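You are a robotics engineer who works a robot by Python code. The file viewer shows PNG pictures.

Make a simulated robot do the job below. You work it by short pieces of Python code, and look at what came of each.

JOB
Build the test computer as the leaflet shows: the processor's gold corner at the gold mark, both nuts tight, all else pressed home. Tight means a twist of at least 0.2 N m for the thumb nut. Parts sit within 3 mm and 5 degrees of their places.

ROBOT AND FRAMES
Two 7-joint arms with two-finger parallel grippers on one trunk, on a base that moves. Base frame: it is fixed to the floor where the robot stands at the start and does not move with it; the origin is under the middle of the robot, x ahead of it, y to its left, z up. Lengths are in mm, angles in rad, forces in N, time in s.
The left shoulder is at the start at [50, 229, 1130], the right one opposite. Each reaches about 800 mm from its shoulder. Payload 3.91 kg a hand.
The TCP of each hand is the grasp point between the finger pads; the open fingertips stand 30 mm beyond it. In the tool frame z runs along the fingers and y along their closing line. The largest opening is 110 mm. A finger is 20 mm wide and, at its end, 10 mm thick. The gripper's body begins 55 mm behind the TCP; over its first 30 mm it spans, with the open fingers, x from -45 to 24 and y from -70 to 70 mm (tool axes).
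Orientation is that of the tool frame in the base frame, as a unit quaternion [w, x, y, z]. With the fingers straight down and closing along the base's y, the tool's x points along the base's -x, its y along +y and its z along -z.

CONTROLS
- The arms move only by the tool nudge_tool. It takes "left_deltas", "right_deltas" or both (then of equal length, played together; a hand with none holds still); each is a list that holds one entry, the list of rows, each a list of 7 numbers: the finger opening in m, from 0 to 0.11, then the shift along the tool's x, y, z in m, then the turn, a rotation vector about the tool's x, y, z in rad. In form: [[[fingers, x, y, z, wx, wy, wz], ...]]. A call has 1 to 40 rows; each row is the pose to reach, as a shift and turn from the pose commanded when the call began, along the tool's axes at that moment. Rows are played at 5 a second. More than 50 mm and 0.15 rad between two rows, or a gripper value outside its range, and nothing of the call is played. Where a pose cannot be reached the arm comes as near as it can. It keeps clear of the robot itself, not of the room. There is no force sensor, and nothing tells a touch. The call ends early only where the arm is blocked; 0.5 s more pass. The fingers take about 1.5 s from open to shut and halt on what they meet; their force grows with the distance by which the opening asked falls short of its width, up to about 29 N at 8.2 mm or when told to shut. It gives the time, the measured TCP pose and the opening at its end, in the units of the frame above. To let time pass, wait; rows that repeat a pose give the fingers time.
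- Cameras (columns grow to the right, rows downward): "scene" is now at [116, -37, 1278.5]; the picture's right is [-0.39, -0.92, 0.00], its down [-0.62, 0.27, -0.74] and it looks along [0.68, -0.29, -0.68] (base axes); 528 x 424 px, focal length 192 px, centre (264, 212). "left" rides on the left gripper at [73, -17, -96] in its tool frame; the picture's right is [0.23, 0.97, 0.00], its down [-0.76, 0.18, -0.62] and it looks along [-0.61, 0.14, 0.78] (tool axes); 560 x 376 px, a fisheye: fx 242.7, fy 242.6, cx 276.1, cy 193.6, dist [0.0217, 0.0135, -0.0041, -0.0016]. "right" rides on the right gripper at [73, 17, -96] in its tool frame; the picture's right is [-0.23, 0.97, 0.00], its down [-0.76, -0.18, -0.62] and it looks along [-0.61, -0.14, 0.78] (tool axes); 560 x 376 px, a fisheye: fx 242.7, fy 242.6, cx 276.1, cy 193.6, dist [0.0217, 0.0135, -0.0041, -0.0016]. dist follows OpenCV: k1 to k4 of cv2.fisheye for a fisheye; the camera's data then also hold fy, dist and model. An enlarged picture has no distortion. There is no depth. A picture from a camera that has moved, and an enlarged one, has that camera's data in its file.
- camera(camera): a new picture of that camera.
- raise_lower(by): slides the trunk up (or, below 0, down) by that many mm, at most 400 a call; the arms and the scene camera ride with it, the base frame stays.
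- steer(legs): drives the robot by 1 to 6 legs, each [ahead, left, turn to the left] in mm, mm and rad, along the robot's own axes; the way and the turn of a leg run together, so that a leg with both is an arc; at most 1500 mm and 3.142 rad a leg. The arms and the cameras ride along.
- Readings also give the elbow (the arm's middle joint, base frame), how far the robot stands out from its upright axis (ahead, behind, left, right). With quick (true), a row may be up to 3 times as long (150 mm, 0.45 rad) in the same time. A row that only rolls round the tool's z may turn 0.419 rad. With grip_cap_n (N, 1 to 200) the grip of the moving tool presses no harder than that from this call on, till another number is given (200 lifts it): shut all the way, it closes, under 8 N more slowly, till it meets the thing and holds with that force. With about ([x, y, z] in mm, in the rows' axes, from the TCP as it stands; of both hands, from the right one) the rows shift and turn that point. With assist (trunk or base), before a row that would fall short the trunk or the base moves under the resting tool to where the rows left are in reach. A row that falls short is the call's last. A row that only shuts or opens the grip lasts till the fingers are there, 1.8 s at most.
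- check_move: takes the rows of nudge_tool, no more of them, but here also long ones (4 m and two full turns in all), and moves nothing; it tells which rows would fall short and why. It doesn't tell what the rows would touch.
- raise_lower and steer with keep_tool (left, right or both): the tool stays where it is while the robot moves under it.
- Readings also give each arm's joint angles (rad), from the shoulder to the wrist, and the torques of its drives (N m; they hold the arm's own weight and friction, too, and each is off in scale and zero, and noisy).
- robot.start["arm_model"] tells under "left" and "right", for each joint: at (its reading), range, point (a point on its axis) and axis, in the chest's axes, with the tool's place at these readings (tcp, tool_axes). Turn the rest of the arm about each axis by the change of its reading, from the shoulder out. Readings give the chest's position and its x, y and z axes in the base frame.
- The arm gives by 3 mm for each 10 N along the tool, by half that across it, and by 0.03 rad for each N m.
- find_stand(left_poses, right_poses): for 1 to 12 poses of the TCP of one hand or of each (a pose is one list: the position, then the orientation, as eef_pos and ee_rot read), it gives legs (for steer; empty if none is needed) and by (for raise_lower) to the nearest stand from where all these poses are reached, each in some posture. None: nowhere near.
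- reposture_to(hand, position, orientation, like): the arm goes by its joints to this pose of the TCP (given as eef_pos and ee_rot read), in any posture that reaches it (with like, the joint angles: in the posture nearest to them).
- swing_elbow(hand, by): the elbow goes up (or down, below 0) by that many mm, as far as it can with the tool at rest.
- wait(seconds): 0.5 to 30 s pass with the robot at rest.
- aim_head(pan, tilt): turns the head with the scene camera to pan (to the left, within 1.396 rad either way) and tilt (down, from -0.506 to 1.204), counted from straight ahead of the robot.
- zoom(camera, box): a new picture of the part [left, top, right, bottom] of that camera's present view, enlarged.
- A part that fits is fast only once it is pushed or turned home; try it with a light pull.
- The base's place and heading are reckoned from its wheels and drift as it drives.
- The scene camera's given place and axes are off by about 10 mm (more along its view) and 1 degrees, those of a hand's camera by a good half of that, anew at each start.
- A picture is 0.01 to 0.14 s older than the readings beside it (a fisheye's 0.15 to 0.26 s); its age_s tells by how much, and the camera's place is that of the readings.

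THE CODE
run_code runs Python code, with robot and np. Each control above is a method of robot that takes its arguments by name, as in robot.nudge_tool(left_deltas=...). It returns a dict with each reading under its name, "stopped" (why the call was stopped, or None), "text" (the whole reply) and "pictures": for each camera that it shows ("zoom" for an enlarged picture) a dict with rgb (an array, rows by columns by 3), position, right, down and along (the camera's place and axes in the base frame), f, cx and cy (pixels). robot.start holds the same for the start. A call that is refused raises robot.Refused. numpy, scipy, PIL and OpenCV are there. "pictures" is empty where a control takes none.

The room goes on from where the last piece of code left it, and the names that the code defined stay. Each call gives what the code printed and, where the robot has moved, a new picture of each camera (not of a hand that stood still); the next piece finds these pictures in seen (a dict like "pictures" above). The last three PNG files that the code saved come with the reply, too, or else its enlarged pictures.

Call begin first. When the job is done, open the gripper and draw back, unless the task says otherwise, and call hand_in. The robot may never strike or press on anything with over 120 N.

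Request:
begin()

```text
The code runs in /workdir/runs/start0.
t: 0.0
left_eef_pos: [480.3, 8.6, 1062.7]
left_ee_rot: [-0.001, 0.0, 1.0, -0.001]
left_gripper_width: 109.9
left_joint angles: [1.82, 0.211, -1.529, 1.361, -1.351, 1.712, -1.969]
left_joint torques: [21.17, 0.85, 6.05, -1.07, -0.02, 0.0, 0.01]
left_elbow: [347.6, 275.0, 1207.6]
right_eef_pos: [381.3, -314.9, 1060.5]
right_ee_rot: [0.001, 0.0, 1.0, 0.001]
right_gripper_width: 110.0
right_joint angles: [-0.34, 2.211, 0.443, 2.002, -1.007, 1.353, -2.522]
right_joint torques: [11.4, 4.61, 3.75, -1.89, 0.0, -0.03, 0.01]
right_elbow: [131.8, -471.4, 1305.1]
trunk travel left (down, up): [-350.0, 153.0]
robot x, y, heading: [-1.5, -2.4, 0.001]
stands out: [526.0, 295.0, 334.0, 547.0]
chest position: [-0.9, 0.3, 1129.7]
chest axes: [[1.0, 0.0, 0.0], [0.0, 1.0, 0.0], [0.0, 0.0, 1.0]]
head pan, tilt: [-0.403, 0.744]
at 0 s; pictures: scene, right, left
```

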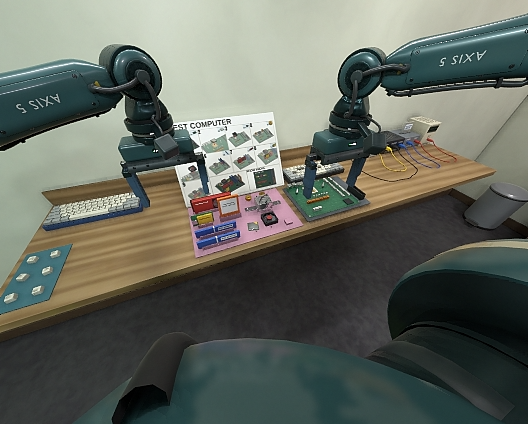

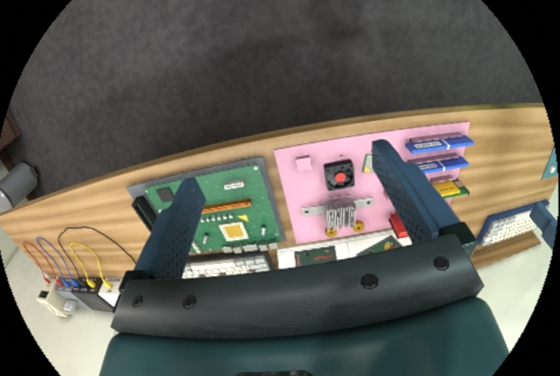

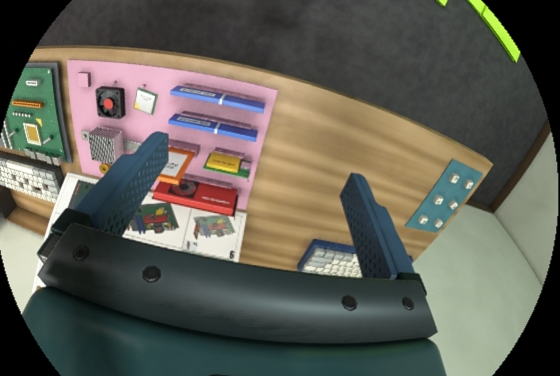

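```python
from PIL import Image
import cv2
def sv(p,name): Image.fromarray(np.asarray(p['rgb']).astype(np.uint8)).save(name)
r=robot.zoom(camera='scene',box=[165,105,295,200]); print(r['text']); 
p=r['pictures']['zoom']; print({k:(v if k!='rgb' else v.shape) for k,v in p.items()})
sv(p,'a.png')
r=robot.zoom(camera='scene',box=[180,180,310,265]); sv(r['pictures']['zoom'],'b.png')
r=robot.zoom(camera='scene',box=[275,150,385,235]); sv(r['pictures']['zoom'],'c.png')
print(robot.start.keys())
print(robot.start['arm_model'])
for k,p in robot.start['pictures'].items(): print(k,{k:(v if k!='rgb' else v.shape) for k,v in p.items()})
```

```text
4.06 times; it has an f, cx and cy of its own
{'position': array([ 116. ,  -37. , 1278.5]), 'right': array([-0.3926, -0.9197,  0.    ]), 'down': array([-0.623 ,  0.266 , -0.7356]), 'along': array([ 0.6765, -0.2888, -0.6774]), 'f': 781.0, 'cx': 402.1, 'cy': 453.7, 'age_s': 0.124, 'rgb': (424, 528, 3)}
dict_keys(['stopped', 'text', 't', 'left_eef_pos', 'left_ee_rot', 'left_gripper_width', 'left_joint angles', 'left_joint torques', 'left_elbow', 'right_eef_pos', 'right_ee_rot', 'right_gripper_width', 'right_joint angles', 'right_joint torques', 'right_elbow', 'trunk travel left (down, up)', 'robot x, y, heading', 'stands out', 'chest position', 'chest axes', 'head pan, tilt', 'pictures', 'arm_model'])
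{'left': {'at': [1.8202, 0.21118, -1.52873, 1.36223, -1.35019, 1.71164, -1.96821], 'range': [[-1.15192, 2.96706], [-0.40143, 2.56563], [-2.56563, 2.56563], [0.03491, 2.51327], [-2.86234, 2.86234], [-2.00713, 2.00713], [-3.00197, 3.00197]], 'point': [[50.0, 164.6, 0.0], [50.0, 229.0, 0.0], [138.1, 248.5, 22.4], [347.6, 274.4, 76.7], [402.2, 195.0, 94.5], [480.7, 8.9, 123.2], [480.7, 8.9, 68.2]], 'axis': [[0.0, -1.0, 0.0], [-0.2469, 0.0, 0.9691], [-0.9475, -0.2096, -0.2414], [0.2552, -0.0412, -0.966], [-0.3846, 0.9123, -0.1405], [0.9214, 0.3885, 0.0003], [-0.0003, 0.0, 1.0]], 'slides': [False, False, False, False, False, False, False], 'tcp': [480.8, 8.9, -66.8], 'tool_axes': [[-1.0, -0.0016, -0.0003], [-0.0016, 1.0, 0.0], [0.0003, 0.0, -1.0]]}, 'right': {'at': [-0.34016, 2.21203, 0.44279, 2.00242, -1.00653, 1.35298, -2.52165], 'range': [[-1.15192, 2.96706], [-0.40143, 2.56563], [-2.56563, 2.56563], [0.03491, 2.51327], [-2.86234, 2.86234], [-2.00713, 2.00713], [-3.00197, 3.00197]], 'point': [[50.0, -164.6, 0.0], [50.0, -229.0, 0.0], [68.6, -303.5, 52.4], [131.2, -472.3, 175.2], [219.1, -430.2, 165.0], [381.2, -314.3, 121.0], [381.2, -314.2, 66.0]], 'axis': [[0.0, -1.0, 0.0], [-0.9427, 0.0, 0.3336], [0.1995, -0.8014, 0.5639], [-0.1624, 0.5404, 0.8256], [0.7942, 0.5681, -0.2156], [-0.5816, 0.8135, 0.0008], [-0.0001, 0.0009, -1.0]], 'slides': [False, False, False, False, False, False, False], 'tcp': [381.1, -314.1, -69.0], 'tool_axes': [[-1.0, -0.0007, 0.0001], [-0.0007, 1.0, 0.0009], [-0.0001, 0.0009, -1.0]]}}
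scene {'position': array([ 116. ,  -37. , 1278.5]), 'right': array([-0.3926, -0.9197,  0.    ]), 'down': array([-0.623 ,  0.266 , -0.7356]), 'along': array([ 0.6765, -0.2888, -0.6774]), 'f': 192.3, 'cx': 264.0, 'cy': 212.0, 'age_s': 0.124, 'rgb': (424, 528, 3)}
right {'position': array([ 308.6, -295.6, 1158.5]), 'right': array([2.257e-01, 9.742e-01, 8.000e-04]), 'down': array([ 0.7622, -0.177 ,  0.6227]), 'along': array([ 0.6067, -0.1399, -0.7825]), 'f': 242.7, 'cx': 276.1, 'cy': 193.6, 'fy': 242.6, 'dist': array([ 0.0217,  0.0135, -0.0041, -0.0016]), 'model': 'fisheye', 'age_s': 0.168, 'rgb': (376, 560, 3)}
left {'position': array([ 407.7,   -6.4, 1159.5]), 'right': array([-2.292e-01,  9.734e-01,  5.000e-04]), 'down': array([0.7604, 0.1788, 0.6244]), 'along': array([ 0.6076,  0.1435, -0.7811]), 'f': 242.7, 'cx': 276.1, 'cy': 193.6, 'fy': 242.6, 'dist': array([ 0.0217,  0.0135, -0.0041, -0.0016]), 'model': 'fisheye', 'age_s': 0.182, 'rgb': (376, 560, 3)}
at 0 s; pictures: a.png, b.png, c.png
```

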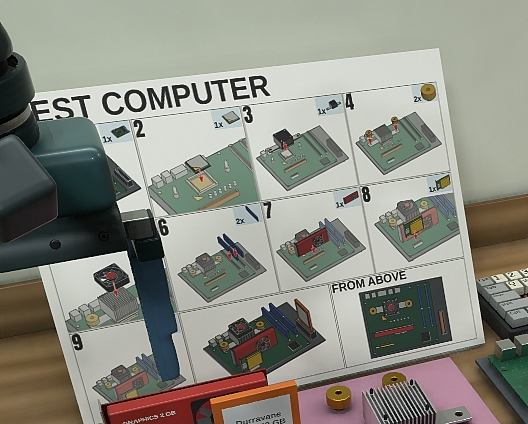

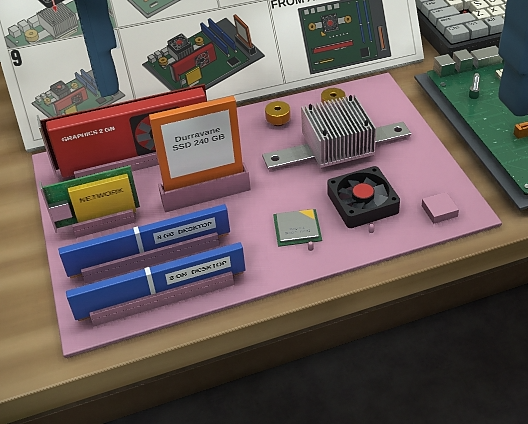

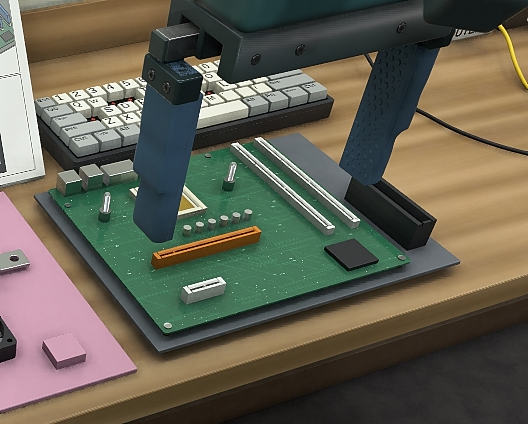

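```python
def zoom(cam,box,name=None):
    p=robot.zoom(camera=cam,box=[float(b) for b in box])['pictures']['zoom']
    if name: sv(p,name)
    return p
def mosaic(ps,name,cols=2):
    ims=[np.asarray(p['rgb'] if isinstance(p,dict) else p).astype(np.uint8) for p in ps]
    h=max(i.shape[0] for i in ims); w=max(i.shape[1] for i in ims)
    rows=(len(ims)+cols-1)//cols
    M=np.zeros((rows*h,cols*w,3),np.uint8)
    for k,i in enumerate(ims):
        M[(k//cols)*h:(k//cols)*h+i.shape[0],(k%cols)*w:(k%cols)*w+i.shape[1]]=i
    Image.fromarray(M).save(name)
mosaic([zoom('scene',b) for b in ([195,116,235,148],[221,113,261,145],[243,110,283,142],[243,135,283,167])],'a.png')
mosaic([zoom('scene',b) for b in ([197,143,237,175],[222,138,262,170],[205,165,250,200],[241,160,281,192])],'b.png')
```

```text
at 0 s; pictures: a.png, b.png
```

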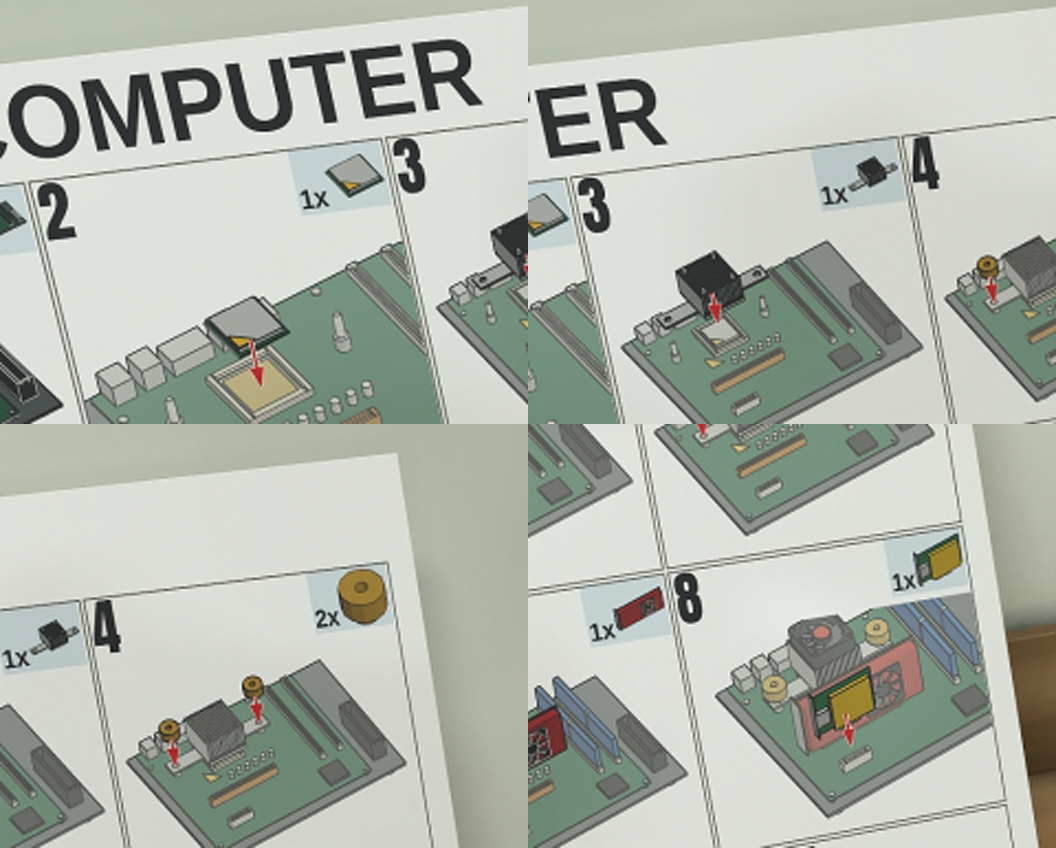

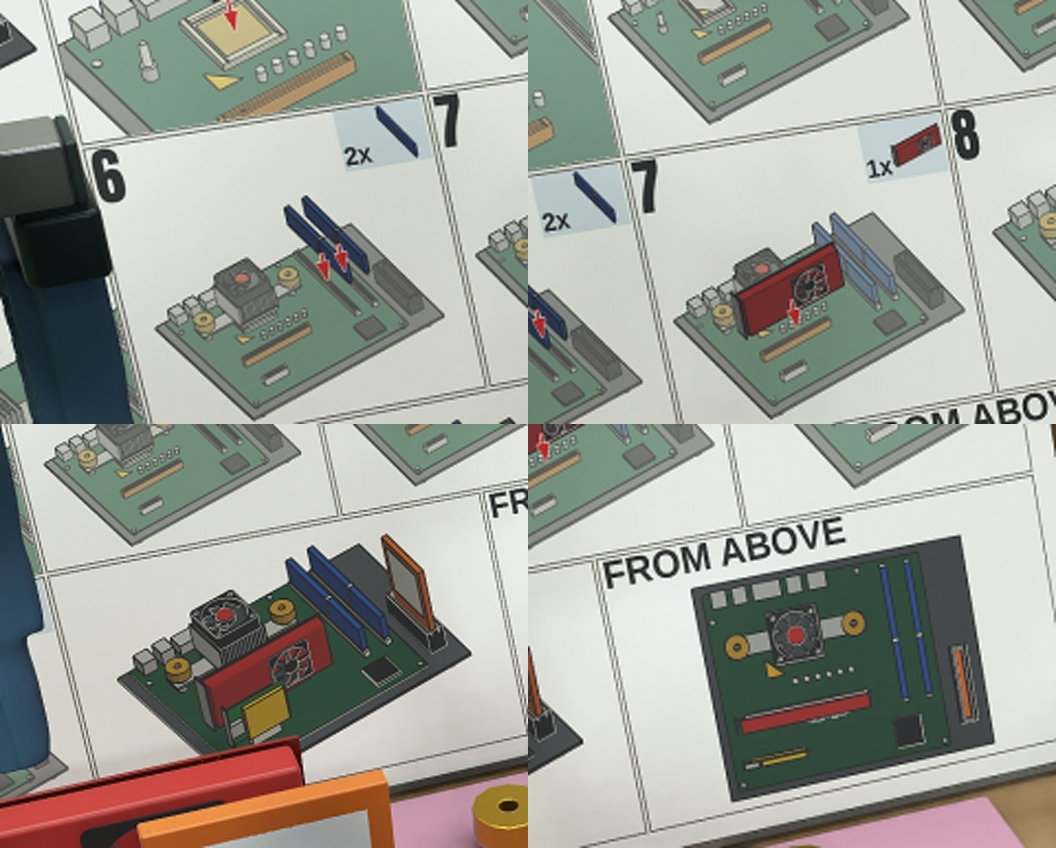

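```python
from scipy.spatial.transform import Rotation as Rot
from scipy.optimize import least_squares
np.set_printoptions(precision=3,suppress=True,linewidth=160)
S=dict(robot.start)
def upd(r):
    for k,v in r.items():
        if k not in('pictures',): S[k]=v
    return r
def q2R(q): return Rot.from_quat([q[1],q[2],q[3],q[0]]).as_matrix()
def R2q(R):
    q=Rot.from_matrix(R).as_quat(); return [float(q[3]),float(q[0]),float(q[1]),float(q[2])]
def pose(h): return np.array(S[h+'_eef_pos'],float), q2R(S[h+'_ee_rot'])
def camR(p): return np.array([p['right'],p['down'],p['along']],float).T
def ray_c(p,uv):
    u,v=uv
    if p.get('model')=='fisheye':
        K=np.array([[p['f'],0,p['cx']],[0,p['fy'],p['cy']],[0,0,1]])
        x=(u-p['cx'])/p['f']; y=(v-p['cy'])/p['fy']; td=np.hypot(x,y); t=td; k=p['dist']
        for _ in range(20): t=td/(1+k[0]*t**2+k[1]*t**4+k[2]*t**6+k[3]*t**8)
        d=np.array([x/td*np.sin(t),y/td*np.sin(t),np.cos(t)]) if td>0 else np.array([0,0,1.])
    else:
        d=np.array([(u-p['cx'])/p['f'],(v-p['cy'])/p.get('fy',p['f']),1]); d/=np.linalg.norm(d)
    return d
def ray(p,uv): return np.array(p['position'],float), camR(p)@ray_c(p,uv)
def proj_c(p,c):
    c=np.atleast_2d(c)
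    if p.get('model')=='fisheye':
        r=np.hypot(c[:,0],c[:,1])+1e-12; t=np.arctan2(r,c[:,2]); k=p['dist']
        td=t*(1+k[0]*t**2+k[1]*t**4+k[2]*t**6+k[3]*t**8)
        return np.stack([p['cx']+p['f']*td*c[:,0]/r,p['cy']+p['fy']*td*c[:,1]/r],1)
    return np.stack([p['cx']+p['f']*c[:,0]/c[:,2],p['cy']+p.get('fy',p['f'])*c[:,1]/c[:,2]],1)
def proj(p,X): return proj_c(p,(np.atleast_2d(X)-p['position'])@camR(p))
def onz(p,uv,z):
    o,d=ray(p,uv); return o+d*(z-o[2])/d[2]
def tri(obs):
    A=np.zeros((3,3)); b=np.zeros(3)
    for p,uv in obs:
        o,d=ray(p,uv); M=np.eye(3)-np.outer(d,d); A+=M; b+=M@o
    X=np.linalg.solve(A,b)
    return X,[round(float(np.linalg.norm(np.cross(X-ray(p,uv)[0],ray(p,uv)[1]))),2) for p,uv in obs]
P0=robot.start['pictures']
print(tri([(P0['scene'],(269.6,218.4)),(P0['right'],(340,177)),(P0['left'],(109,103))]))
print('mat corner',tri([(P0['scene'],(195.7,257.3)),(P0['right'],(471,122)),(P0['left'],(278,89))]))
print('mat corner',tri([(P0['scene'],(303.5,225.3)),(P0['right'],(274,150)),(P0['left'],(68,59))]))
def rows_to(h,P,R,g,step=40,rstep=0.12,n=None,p0=None):
    p0,R0=pose(h) if p0 is None else p0
    d=R0.T@(np.array(P,float)-p0); w=Rot.from_matrix(R0.T@R).as_rotvec()
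    if n is None: n=int(max(1,np.ceil(np.linalg.norm(d)/step),np.ceil(np.linalg.norm(w)/rstep)))
    return [[g/1000]+list(d*(i/n)/1000)+list(w*i/n) for i in range(1,n+1)]
r=upd(robot.nudge_tool(left_deltas=[[[0.11,0,0.04*i,0,0,0,0] for i in range(1,5)]]))
print(r['text'])
mosaic([zoom('scene',b) for b in ([165,118,210,154],[170,146,215,182],[175,168,220,204],[160,105,290,209])],'a.png')
```

```text
(array([ 547.459, -242.164,  823.794]), [10.83, 8.06, 4.61])
mat corner (array([489.181,  18.218, 814.135]), [6.2, 5.03, 2.78])
mat corner (array([ 481.602, -339.86 ,  809.357]), [8.41, 7.84, 3.91])
t: 1.3
left_eef_pos: [481.7, 169.7, 1064.0]
left_ee_rot: [0.0, 0.0, 1.0, -0.002]
left_gripper_width: 109.9
left_joint angles: [1.805, 0.656, -1.504, 1.609, -1.375, 1.768, -2.162]
left_joint torques: [20.82, -1.25, 6.26, -1.02, 0.01, 0.03, -0.03]
left_elbow: [299.8, 401.1, 1193.8]
right_eef_pos: [381.3, -315.0, 1060.5]
right_ee_rot: [0.001, 0.0, 1.0, 0.001]
right_gripper_width: 110.0
right_joint angles: [-0.34, 2.211, 0.443, 2.002, -1.007, 1.353, -2.522]
right_joint torques: [11.43, 5.04, 3.54, -1.69, -0.06, -0.05, 0.02]
right_elbow: [131.8, -471.4, 1305.1]
left joints allow a turn about the tool's z of: [0.873, -5.236]
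trunk travel left (down, up): [-350.0, 153.0]
robot x, y, heading: [-1.5, -2.4, 0.001]
stands out: [528.0, 295.0, 466.0, 547.0]
chest position: [-0.9, 0.2, 1129.7]
chest axes: [[1.0, -0.0001, 0.0], [0.0001, 1.0, 0.0001], [0.0, -0.0001, 1.0]]
head pan, tilt: [-0.403, 0.744]
at 1 s; pictures: scene, left, a.png
```

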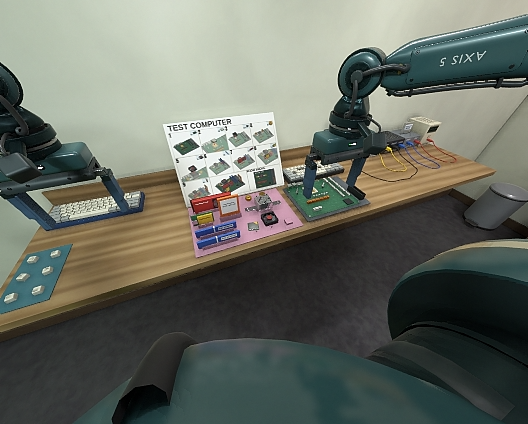

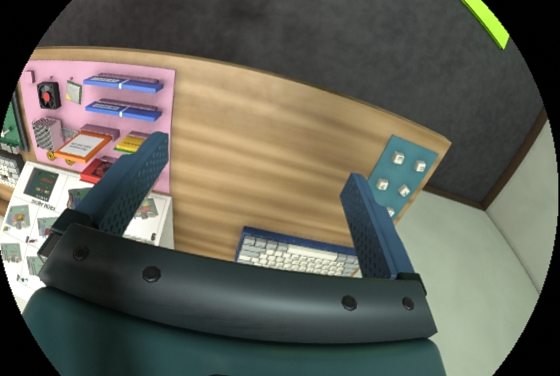

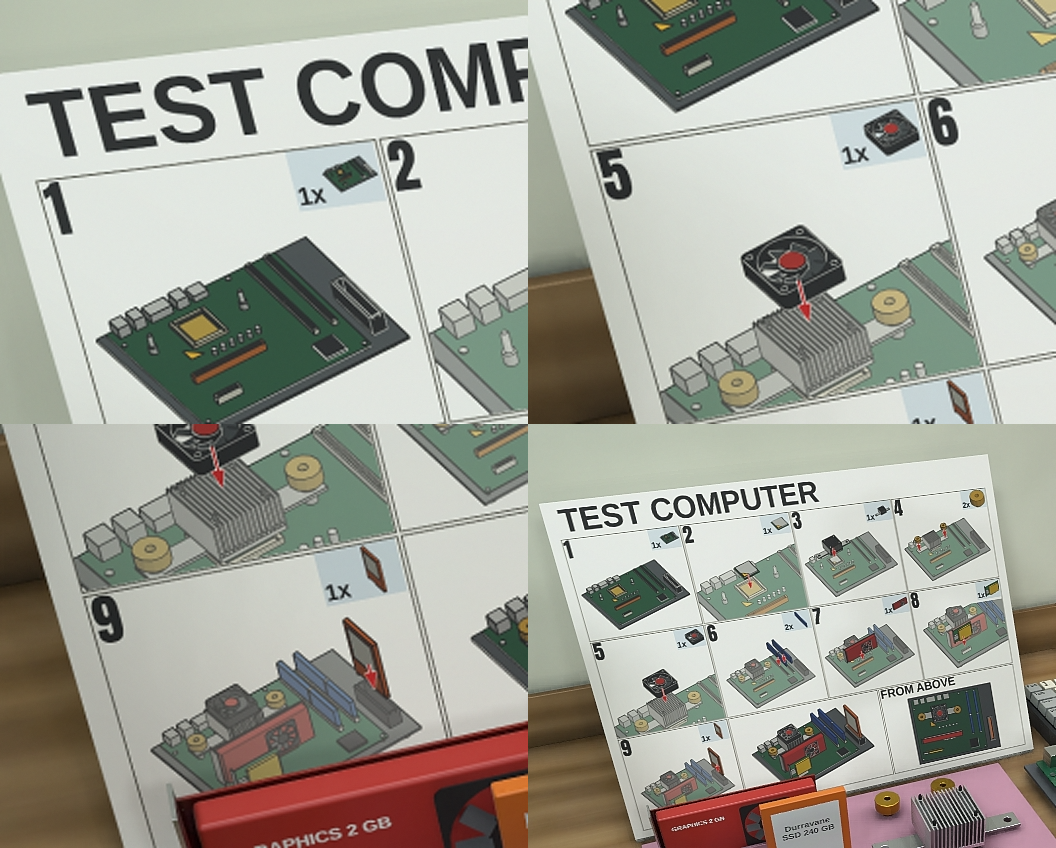

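```python
r=upd(robot.steer(legs=[[40,-170,0]])); print(r['text'])
r=upd(robot.aim_head(pan=-0.25,tilt=0.85))
mosaic([zoom('scene',b) for b in ([140,120,290,240],[250,120,400,240])],'a.png')
```

```text
t: 3.5
left_eef_pos: [519.9, 2.5, 1063.4]
left_ee_rot: [0.001, -0.002, 1.0, 0.0]
left_gripper_width: 109.9
left_joint angles: [1.805, 0.653, -1.506, 1.606, -1.375, 1.77, -2.161]
left_joint torques: [19.92, 0.09, 6.46, -0.62, -0.04, -0.08, -0.03]
left_elbow: [340.2, 234.6, 1192.2]
right_eef_pos: [421.7, -481.5, 1060.7]
right_ee_rot: [0.0, -0.002, 1.0, 0.001]
right_gripper_width: 110.0
right_joint angles: [-0.34, 2.211, 0.443, 2.002, -1.007, 1.353, -2.522]
right_joint torques: [11.57, 4.77, 3.91, -2.01, -0.04, -0.03, 0.07]
right_elbow: [172.8, -637.7, 1306.6]
trunk travel left (down, up): [-350.0, 153.0]
robot x, y, heading: [40.9, -164.2, 0.001]
stands out: [528.0, 295.0, 465.0, 547.0]
chest position: [38.8, -168.1, 1129.5]
chest axes: [[1.0, 0.003, 0.0001], [-0.003, 1.0, -0.0003], [-0.0001, 0.0003, 1.0]]
head pan, tilt: [-0.403, 0.744]
at 5 s; pictures: scene, right, left, a.png
```

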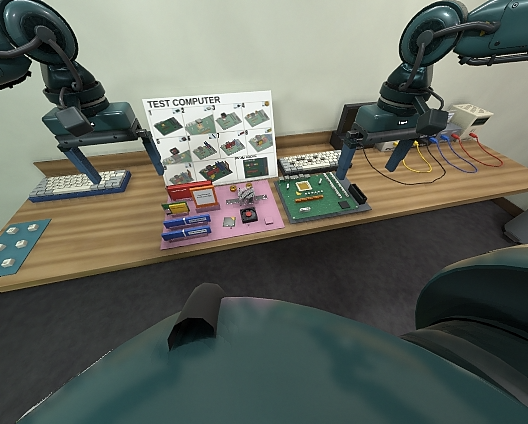

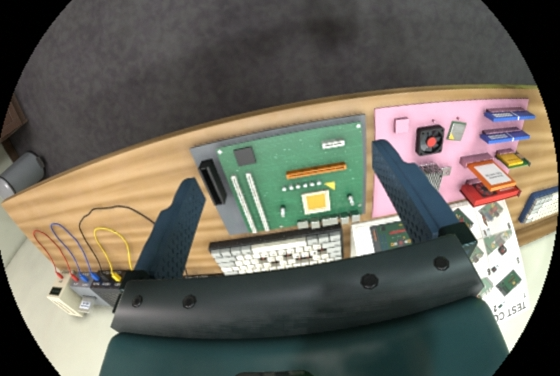

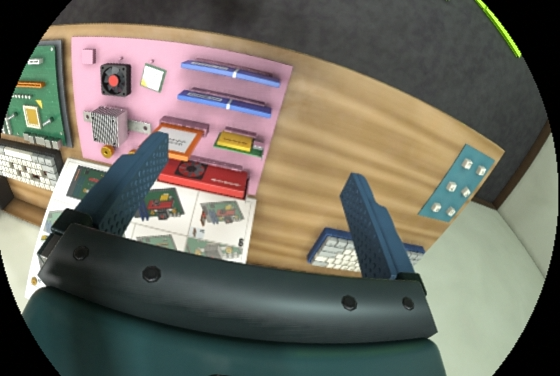

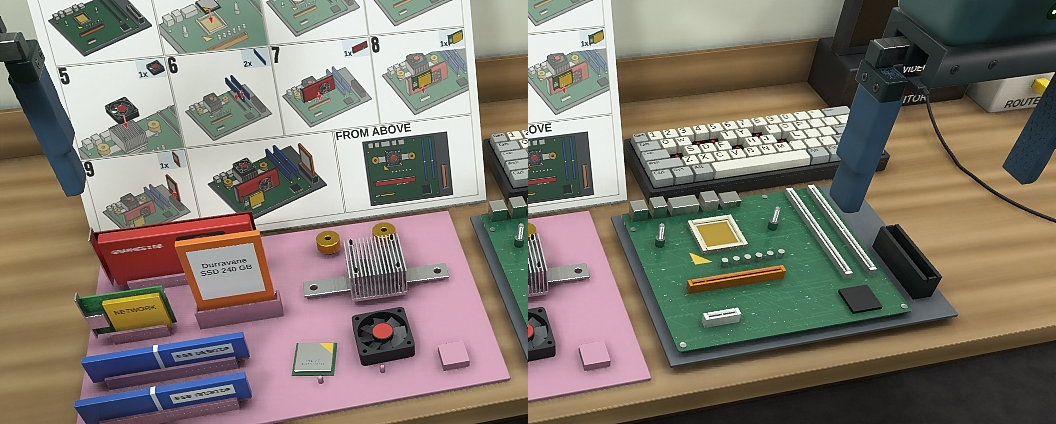

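```python
def Rdown(yaw=0.,tilt=0.,roll=0.):
    R0=np.array([[-1,0,0],[0,1,0],[0,0,-1.]])
    return Rot.from_euler('z',yaw).as_matrix()@Rot.from_euler('y',tilt).as_matrix()@Rot.from_euler('x',roll).as_matrix()@R0
G={'left':110.,'right':110.}
LOG=[]
def nudge(h,rows,**kw):
    r=upd(robot.nudge_tool(**{h+'_deltas':[[[float(x) for x in row] for row in rows]]},**kw))
    if r['stopped']: print('STOPPED',r['stopped'])
    S['last']=r
    return r
def goto(h,P,R,g=None,step=40,rstep=0.12,**kw):
    if g is not None: G[h]=g
    r=nudge(h,rows_to(h,P,R,G[h],step,rstep),**kw)
    return r
def camrel(h,p):
    t,R=pose(h); return R.T@(p['position']-t), Rot.from_matrix(R.T@camR(p)).as_rotvec()
for P in ([480,-470,1000],[500,-470,980],[520,-470,960]):
    r=goto('right',P,Rdown())
    p=r['pictures']['right']; print(pose('right')[0],S['right_ee_rot'],p['position'],p['right'],p['along'],*camrel('right',p))
print(r['text'])
for i in range(3):
    r=upd(robot.camera(camera='right')); p=r['pictures']['right']; print(r.keys()); print(p['position'],p['right'],p['along'])
z=zoom('right',[200,60,400,200],'a.png'); print({k:(v if k!='rgb' else v.shape) for k,v in z.items()})
```

```text
Traceback (most recent call last):
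  File "code5", line 20, in <module>
    p=r['pictures']['right']; print(pose('right')[0],S['right_ee_rot'],p['position'],p['right'],p['along'],*camrel('right',p))
      ~~~~~~~~~~~~~^^^^^^^^^
KeyError: 'right'
at 6 s; pictures: scene, right
```

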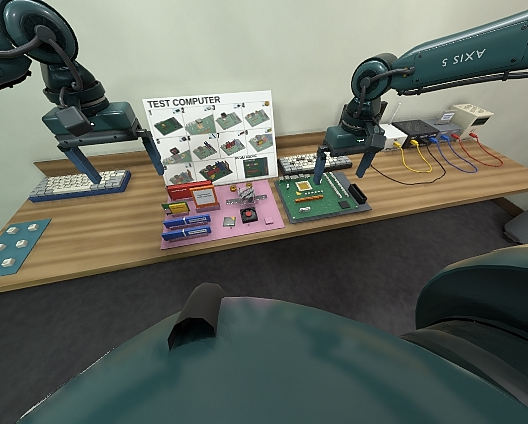

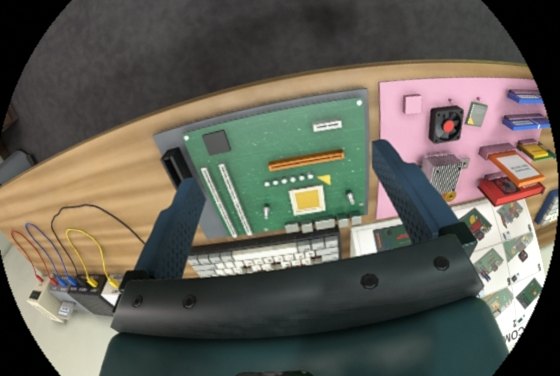

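```python
def cam(c):
    r=robot.camera(camera=c); return r['pictures'][c]
for P in ([490,-470,990],[500,-470,980],[510,-470,970],[520,-470,960]):
    r=goto('right',P,Rdown())
    p=cam('right'); print(pose('right')[0],S['right_ee_rot'],p['position'],p['right'],p['along'],*camrel('right',p))
print(r['text'])
for i in range(2):
    r=upd(robot.wait(seconds=0.5)); p=cam('right'); print(pose('right')[0],S['right_ee_rot'],p['position'],p['right'],p['along'])
z=zoom('right',[200,60,400,200],'a.png'); print({k:(v if k!='rgb' else v.shape) for k,v in z.items()})
```

```text
[ 489.8 -469.2  989.8] [0.0, 0.002, 1.0, 0.001] [ 419.4 -450.7 1085.3] [0.232 0.973 0.002] [ 0.605 -0.143 -0.783] [ 70.474  18.409 -95.463] [-0.477 -0.602  1.725]
[ 499.8 -470.5  978.2] [-0.001, 0.002, 1.0, 0.0] [ 427.8 -453.2 1075.4] [0.233 0.972 0.002] [ 0.606 -0.144 -0.783] [ 72.263  17.011 -97.056] [-0.481 -0.603  1.726]
[ 510.5 -470.7  971.5] [0.0, -0.001, 1.0, 0.001] [ 438.6 -452.7 1066.9] [0.223 0.975 0.001] [ 0.609 -0.139 -0.781] [ 71.864  18.335 -95.364] [-0.479 -0.604  1.721]
[ 520.7 -471.   959.4] [0.0, -0.001, 1.0, 0.002] [ 448.4 -452.1 1057.6] [0.222 0.975 0.002] [ 0.607 -0.137 -0.783] [ 72.262  19.437 -98.123] [-0.477 -0.603  1.72 ]
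t: 8.7
left_eef_pos: [519.3, 2.0, 1065.2]
left_ee_rot: [0.001, -0.002, 1.0, 0.0]
left_gripper_width: 109.9
left_joint angles: [1.805, 0.653, -1.506, 1.606, -1.375, 1.77, -2.161]
left_joint torques: [20.08, -0.62, 6.49, -1.11, 0.04, -0.07, 0.01]
left_elbow: [338.7, 233.2, 1191.7]
right_eef_pos: [520.7, -471.0, 959.4]
right_ee_rot: [0.0, -0.001, 1.0, 0.002]
right_gripper_width: 110.0
right_joint angles: [-0.836, 2.409, 0.548, 1.681, -1.038, 1.103, -2.604]
right_joint torques: [17.02, 2.81, 3.69, -1.65, -0.09, -0.09, 0.04]
right_elbow: [278.7, -596.9, 1277.3]
right joints allow a turn about the tool's z of: [5.585, -0.349]
trunk travel left (down, up): [-350.0, 153.0]
robot x, y, heading: [41.0, -164.6, 0.001]
stands out: [528.0, 295.0, 465.0, 503.0]
chest position: [39.3, -166.8, 1130.4]
chest axes: [[1.0, 0.0029, 0.0002], [-0.0029, 1.0, 0.0], [-0.0002, 0.0, 1.0]]
head pan, tilt: [-0.248, 0.848]
[ 520.7 -471.   959.3] [0.0, -0.001, 1.0, 0.001] [ 448.3 -452.  1057.4] [0.222 0.975 0.002] [ 0.607 -0.137 -0.782]
[ 520.7 -471.   959.4] [0.0, -0.001, 1.0, 0.001] [ 448.3 -452.1 1057.5] [0.222 0.975 0.002] [ 0.608 -0.137 -0.782]
{'position': array([ 448.3, -452.1, 1057.5]), 'right': array([0.222, 0.975, 0.002]), 'down': array([ 0.763, -0.175,  0.623]), 'along': array([ 0.608, -0.137, -0.782]), 'f': 571.7, 'cx': 205.0, 'cy': 462.8, 'age_s': 0.18, 'rgb': (560, 560, 3)}
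at 10 s; pictures: scene, right, a.png
```

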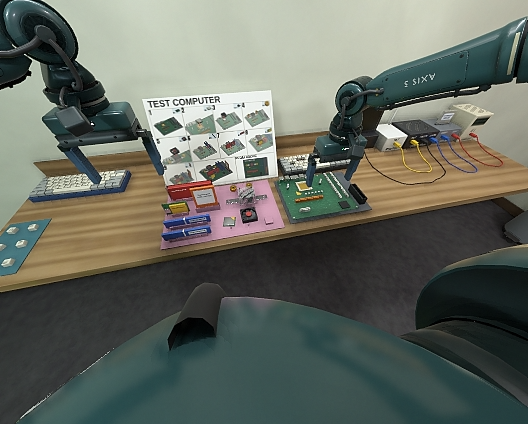

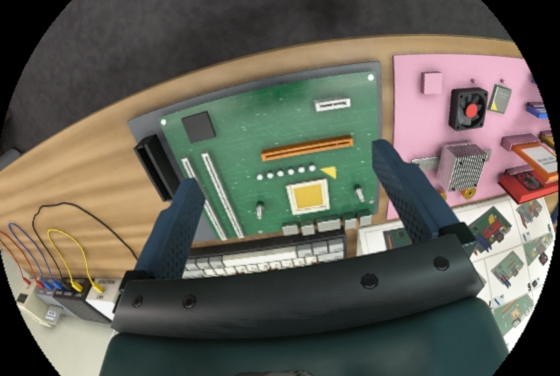

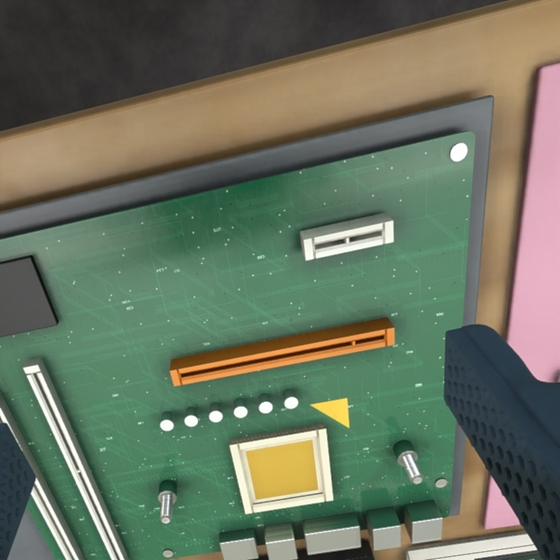

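```python
import time
t=time.time(); zs=[zoom('right',b) for b in ([250,140,380,240],[120,110,260,250],[290,70,385,165],[380,60,520,200])]; print(time.time()-t)
for z in zs: print(z['f'],z['cx'],z['cy'],z['rgb'].shape,z['position'],z['along'])
mosaic(zs,'a.png')
t=time.time(); cam('right'); print(time.time()-t)
import os; print(os.cpu_count(), cv2.__version__, hasattr(cv2,'SIFT_create'))
```

```text
8.449835538864136
980.4 107.5 296.0 (560, 560, 3) [ 448.3 -452.1 1057.5] [ 0.608 -0.137 -0.782]
793.5 612.6 335.9 (560, 560, 3) [ 448.3 -452.1 1057.5] [ 0.608 -0.137 -0.782]
1174.4 -62.2 699.1 (560, 560, 3) [ 448.3 -452.1 1057.5] [ 0.608 -0.137 -0.782]
431.8 -196.2 478.5 (560, 560, 3) [ 448.3 -452.1 1057.5] [ 0.608 -0.137 -0.782]
2.0977320671081543
2 4.12.0 True
at 10 s; pictures: a.png
```

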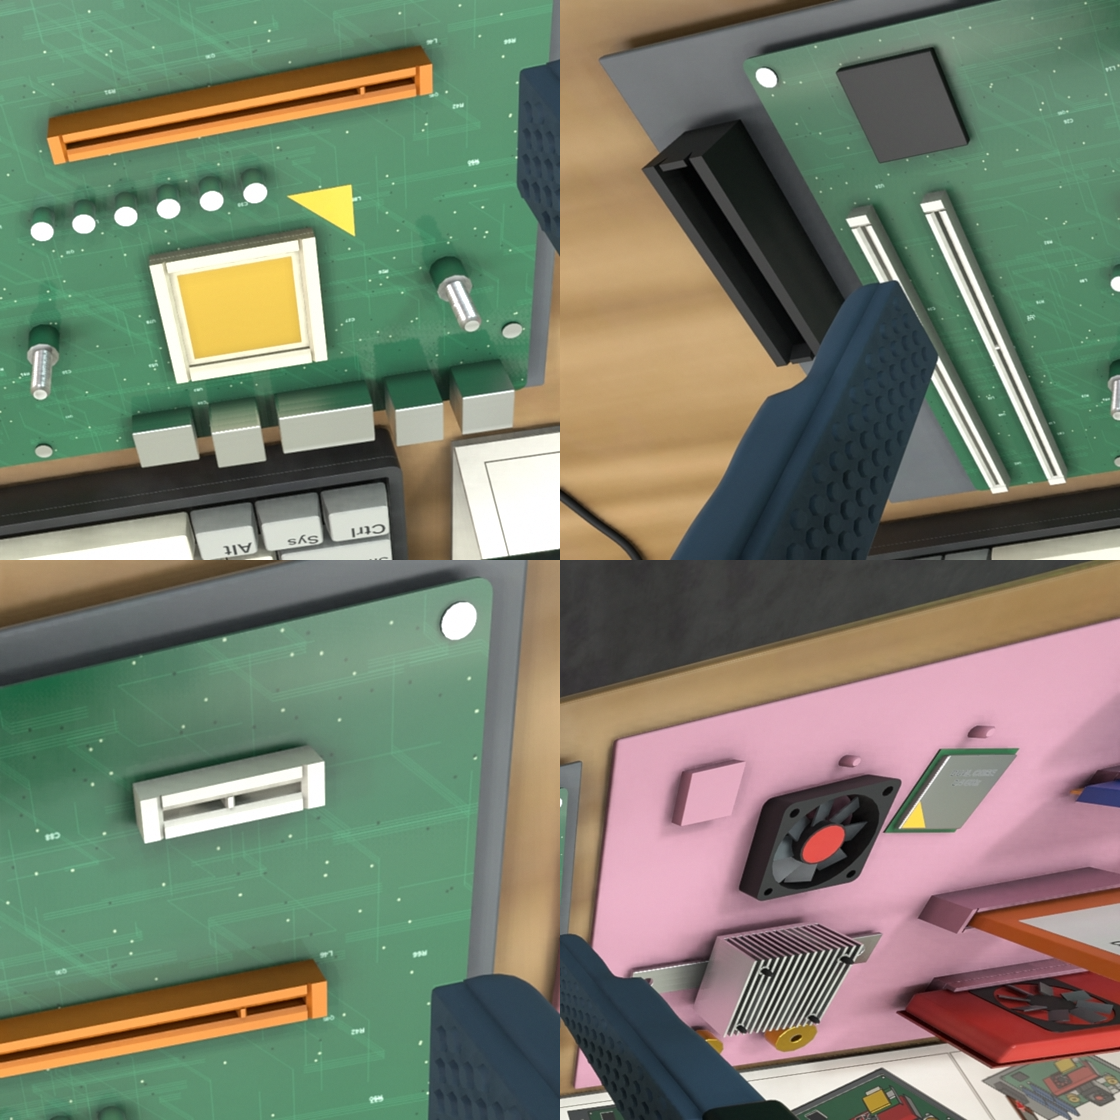

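```python
CMD={'right':pose('right'),'left':pose('left')}
RES={'right':[],'left':[]}
def rel_rows(h,poses,gs):
    p0,R0=CMD[h]; rows=[]
    for (P,R),g in zip(poses,gs):
        rows.append([g/1000]+list(R0.T@(np.array(P,float)-p0)/1000)+list(Rot.from_matrix(R0.T@R).as_rotvec()))
    return rows
def play(h,poses,gs,**kw):
    r=None
    for i in range(0,len(poses),40):
        ps=poses[i:i+40]
        r=nudge(h,rel_rows(h,ps,gs[i:i+40]),**kw)
        CMD[h]=(np.array(ps[-1][0],float),ps[-1][1]); G[h]=gs[i:i+40][-1]
        if r['stopped']: print(r['text']); raise RuntimeError('stopped')
    RES[h].append((CMD[h],pose(h),np.array(S[h+'_joint angles']),np.array(S[h+'_joint torques'])))
    return r
def interp(a,b,step=40,rstep=0.12,n=None):
    d=np.array(b[0],float)-a[0]; w=Rot.from_matrix(a[1].T@b[1]).as_rotvec()
    if n is None: n=int(max(1,np.ceil(np.linalg.norm(d)/step),np.ceil(np.linalg.norm(w)/rstep)))
    return [(a[0]+d*i/n,a[1]@Rot.from_rotvec(w*i/n).as_matrix()) for i in range(1,n+1)]
def err(h):
    p,R=pose(h); return p-CMD[h][0], Rot.from_matrix(R@CMD[h][1].T).as_rotvec()*1000
def goto(h,P=None,R=None,g=None,step=35,rstep=0.12,hold=0,v=True,**kw):
    if P is None: P=CMD[h][0]
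    if R is None: R=CMD[h][1]
    if g is None: g=G[h]
    ps=interp(CMD[h],(P,R),step,rstep); ps+= [ps[-1]]*hold
    r=play(h,ps,[g]*len(ps),**kw)
    if v: print(h,'cmd',CMD[h][0],'err',err(h)[0].round(1),err(h)[1].round(0),'w',S[h+'_gripper_width'],'J7',S[h+'_joint angles'][6])
    return r
TILES=[[150,10,290,150],[280,10,420,150],[170,125,300,255],[270,125,400,255]]
SH=[]
def shot(h,boxes=TILES,tag=''):
    upd(robot.wait(seconds=0.5))
    zs=[zoom(h,b) for b in boxes]
    s=dict(h=h,z=zs,cmd=CMD[h],meas=pose(h),q=np.array(S[h+'_joint angles']),tag=tag,w=S[h+'_gripper_width'],chest=(np.array(S['chest position']),np.array(S['chest axes'])))
    SH.append(s); return s
D=np.deg2rad
for P,yaw in (([560,-470,940],0),([560,-470,940],-45),([560,-470,940],-90),([560,-470,940],-135)):
    goto('right',P,Rdown(D(yaw))); s=shot('right')
mosaic(s['z'],'a.png')
print(S['last']['text'])
```

```text
right cmd [ 560. -470.  940.] err [ 0.7 -1.5 -0.1] [4. 2. 2.] w 110.0 J7 -2.669
right cmd [ 560. -470.  940.] err [-0.8 -2.1  1.7] [-7. -1. -3.] w 110.0 J7 -1.881
right cmd [ 560. -470.  940.] err [-0.8 -2.1  0.6] [-6.  0.  0.] w 110.0 J7 -1.11
right cmd [ 560. -470.  940.] err [-0.3 -0.7  0.7] [-9.  1. -4.] w 110.0 J7 -0.318
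t: 17.4
left_eef_pos: [519.5, 2.1, 1065.1]
left_ee_rot: [0.001, -0.002, 1.0, 0.0]
left_gripper_width: 109.9
left_joint angles: [1.806, 0.651, -1.504, 1.604, -1.374, 1.77, -2.161]
left_joint torques: [20.33, -1.2, 6.06, -0.61, -0.05, -0.04, -0.02]
left_elbow: [337.3, 234.1, 1189.3]
right_eef_pos: [559.7, -470.7, 940.7]
right_ee_rot: [0.004, 0.925, 0.381, -0.002]
right_gripper_width: 110.0
right_joint angles: [-0.967, 2.494, 0.581, 1.496, -0.995, 1.091, -0.318]
right_joint torques: [20.16, 2.45, 3.67, -1.59, -0.04, -0.05, -0.04]
right_elbow: [309.9, -574.2, 1260.0]
right joints allow a turn about the tool's z of: [3.316, -2.793]
trunk travel left (down, up): [-350.0, 153.0]
robot x, y, heading: [41.0, -164.6, 0.001]
stands out: [609.0, 295.0, 465.0, 480.0]
chest position: [39.4, -168.0, 1129.3]
chest axes: [[1.0, 0.0029, 0.0], [-0.0029, 1.0, -0.0001], [0.0, 0.0001, 1.0]]
head pan, tilt: [-0.248, 0.848]
at 18 s; pictures: scene, right, a.png
```

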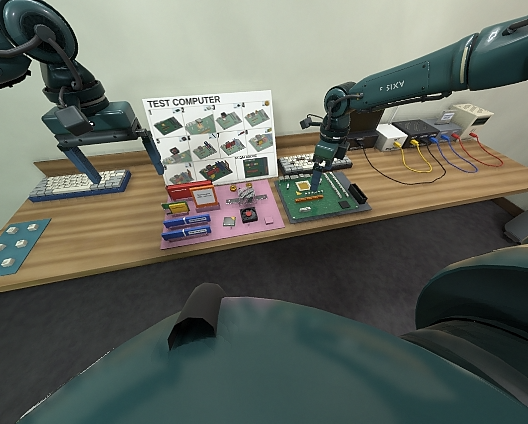

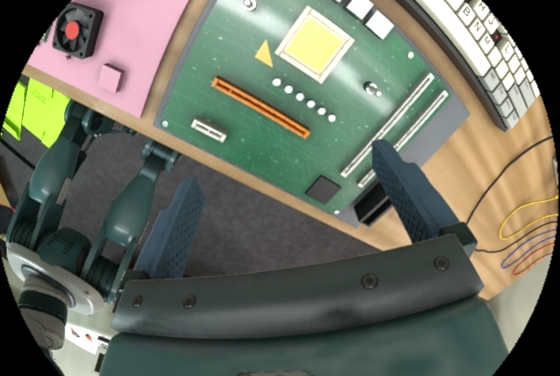

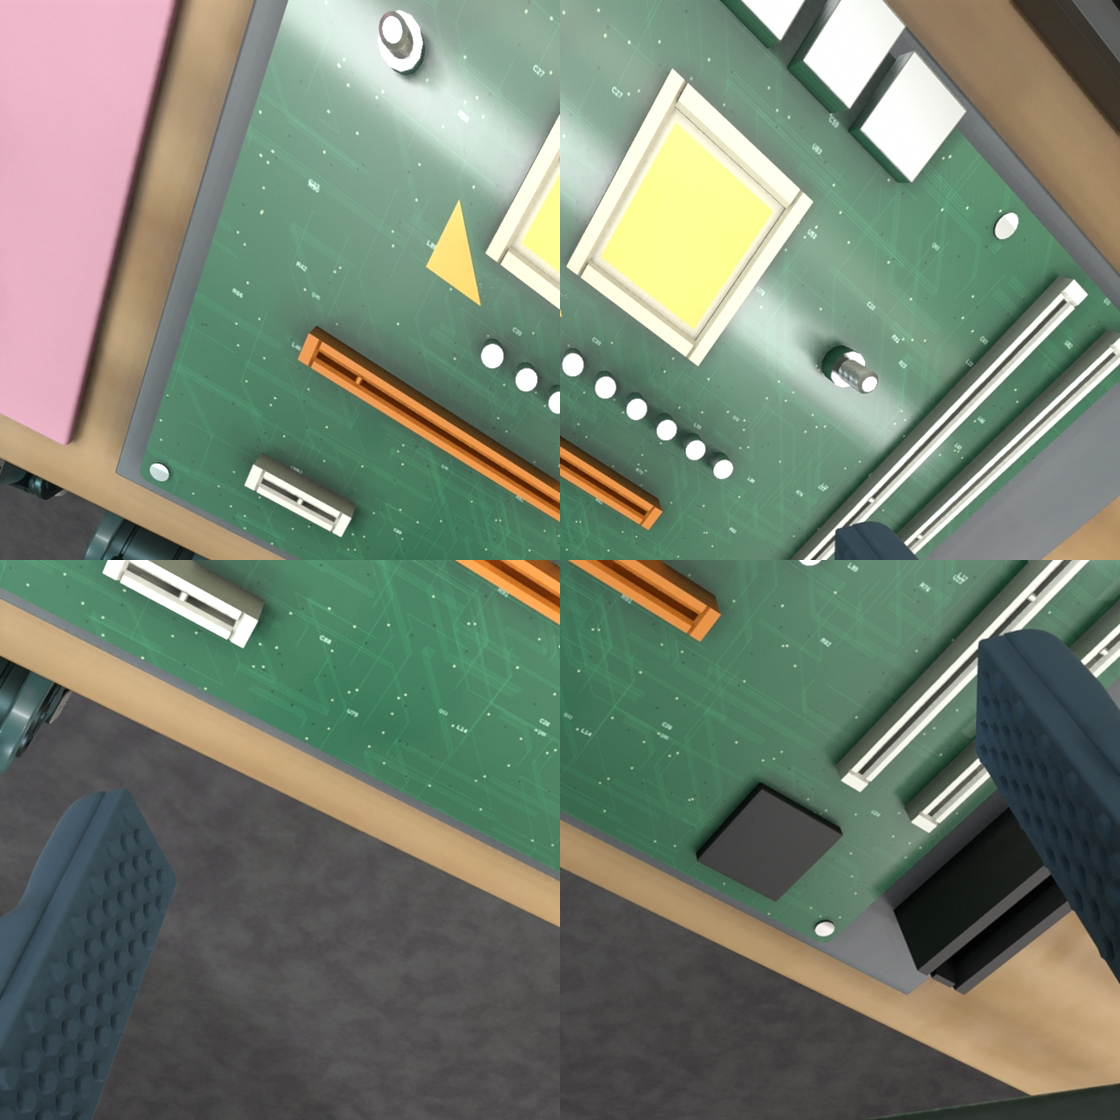

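```python
for P,yaw in (([560,-470,940],-180),([570,-470,940],-225),([580,-470,940],-270),([590,-500,930],-270),([600,-440,930],-180),([580,-540,930],-90)):
    goto('right',P,Rdown(D(yaw))); s=shot('right')
mosaic(s['z'],'a.png')
```

```text
right cmd [ 560. -470.  940.] err [0.5 0.  1.4] [-2. -4. -6.] w 110.0 J7 0.468
right cmd [ 570. -470.  940.] err [-2.3 -1.1  0.3] [-4. -0. -5.] w 110.0 J7 1.234
right cmd [ 580. -470.  940.] err [-0.7 -1.3 -0.4] [-4. -1. -0.] w 110.0 J7 1.991
right cmd [ 590. -500.  930.] err [ 0.2 -0.1 -0.7] [-4. -1.  3.] w 110.0 J7 1.899
right cmd [ 600. -440.  930.] err [ 0.1 -0.7  0.2] [-4. -8.  2.] w 110.0 J7 0.482
right cmd [ 580. -540.  930.] err [-0.8 -0.2  0.2] [-1. -4.  3.] w 110.0 J7 -1.269
at 33 s; pictures: scene, right, a.png
```

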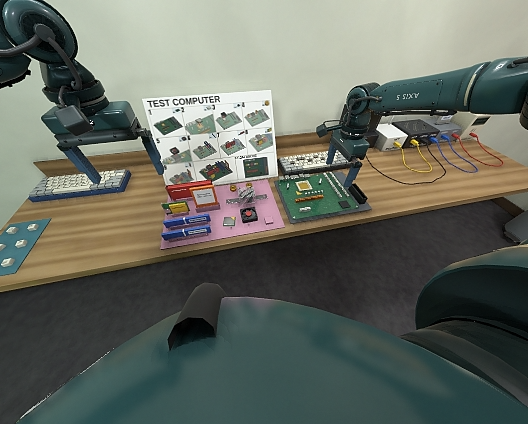

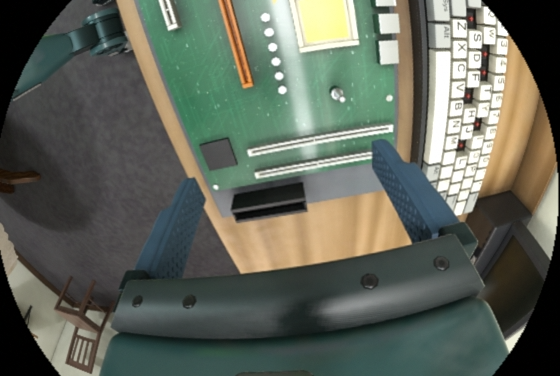

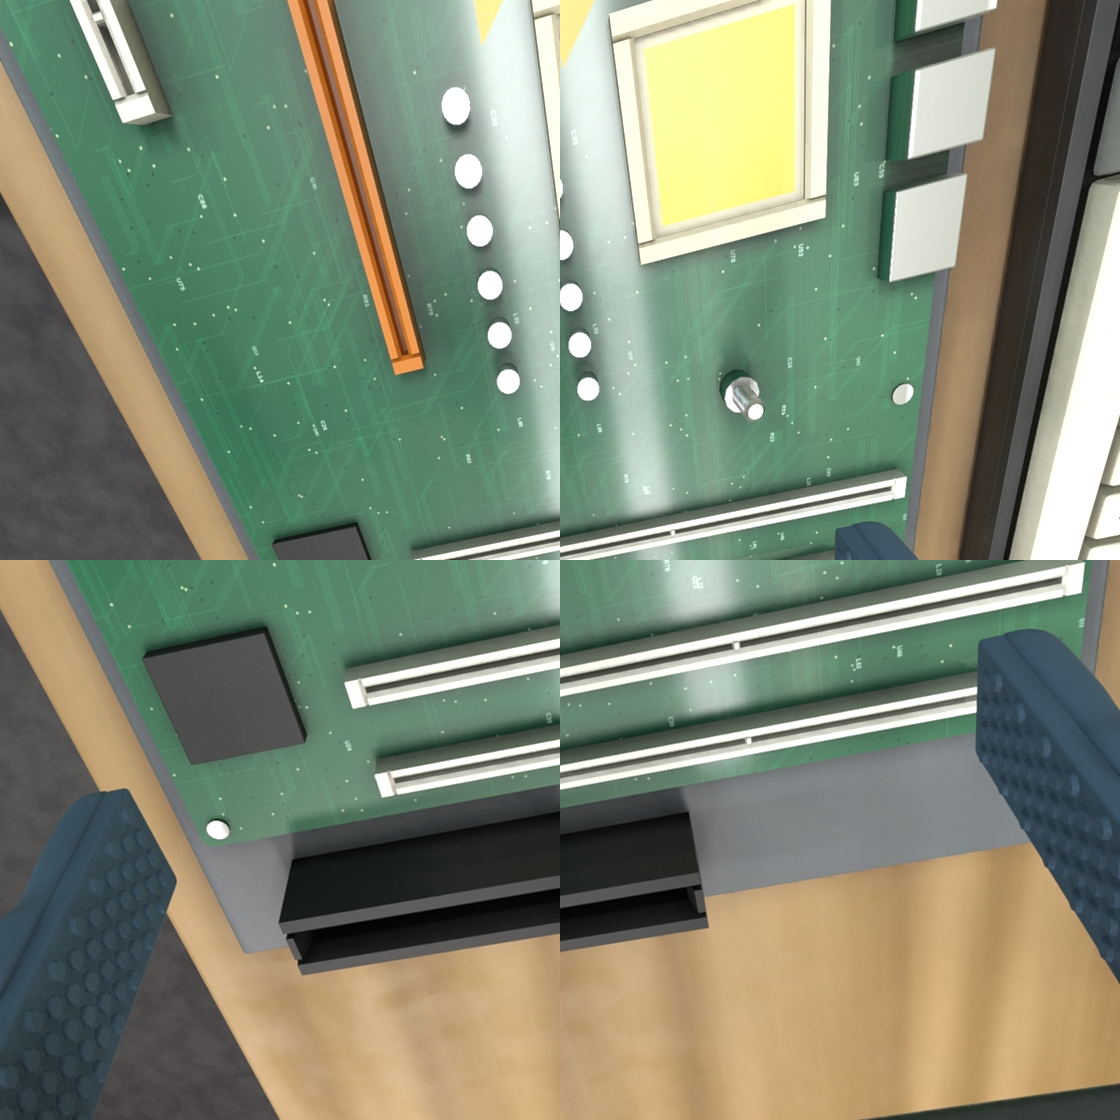

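```python
for P,yaw,tl,rl in (([580,-470,940],-90,20,0),([580,-470,940],-90,0,20),([580,-470,940],-90,0,-20),([580,-470,940],-20,20,0),([580,-470,940],-20,-20,0),([580,-440,920],0,0,0),([600,-530,920],0,0,0)):
    goto('right',P,Rdown(D(yaw),D(tl),D(rl))); s=shot('right')
mosaic(s['z'],'a.png')
import pickle; pickle.dump(SH,open('SH.pkl','wb'))
```

```text
right cmd [ 580. -470.  940.] err [-0.8  0.1 -0.6] [-5. -2. -6.] w 110.0 J7 -1.381
right cmd [ 580. -470.  940.] err [-0.5  0.8  2.3] [ 0. -4. -0.] w 110.0 J7 -0.819
right cmd [ 580. -470.  940.] err [-3.  -2.1  1.2] [  -3. -165.    0.] w 110.0 J7 -1.232
right cmd [ 580. -470.  940.] err [-1.6 -1.8 -0.5] [  -8. -161.    2.] w 110.0 J7 -2.522
right cmd [ 580. -470.  940.] err [-2.  -0.9  2. ] [  -1. -160.   -0.] w 110.0 J7 -1.686
right cmd [ 580. -440.  920.] err [ 1.2 -1.5  1. ] [   2. -160.    4.] w 110.0 J7 -2.498
right cmd [ 600. -530.  920.] err [ 0.  -3.2  5.7] [   0. -162.    4.] w 110.0 J7 -2.786
at 48 s; pictures: scene, right, a.png
```

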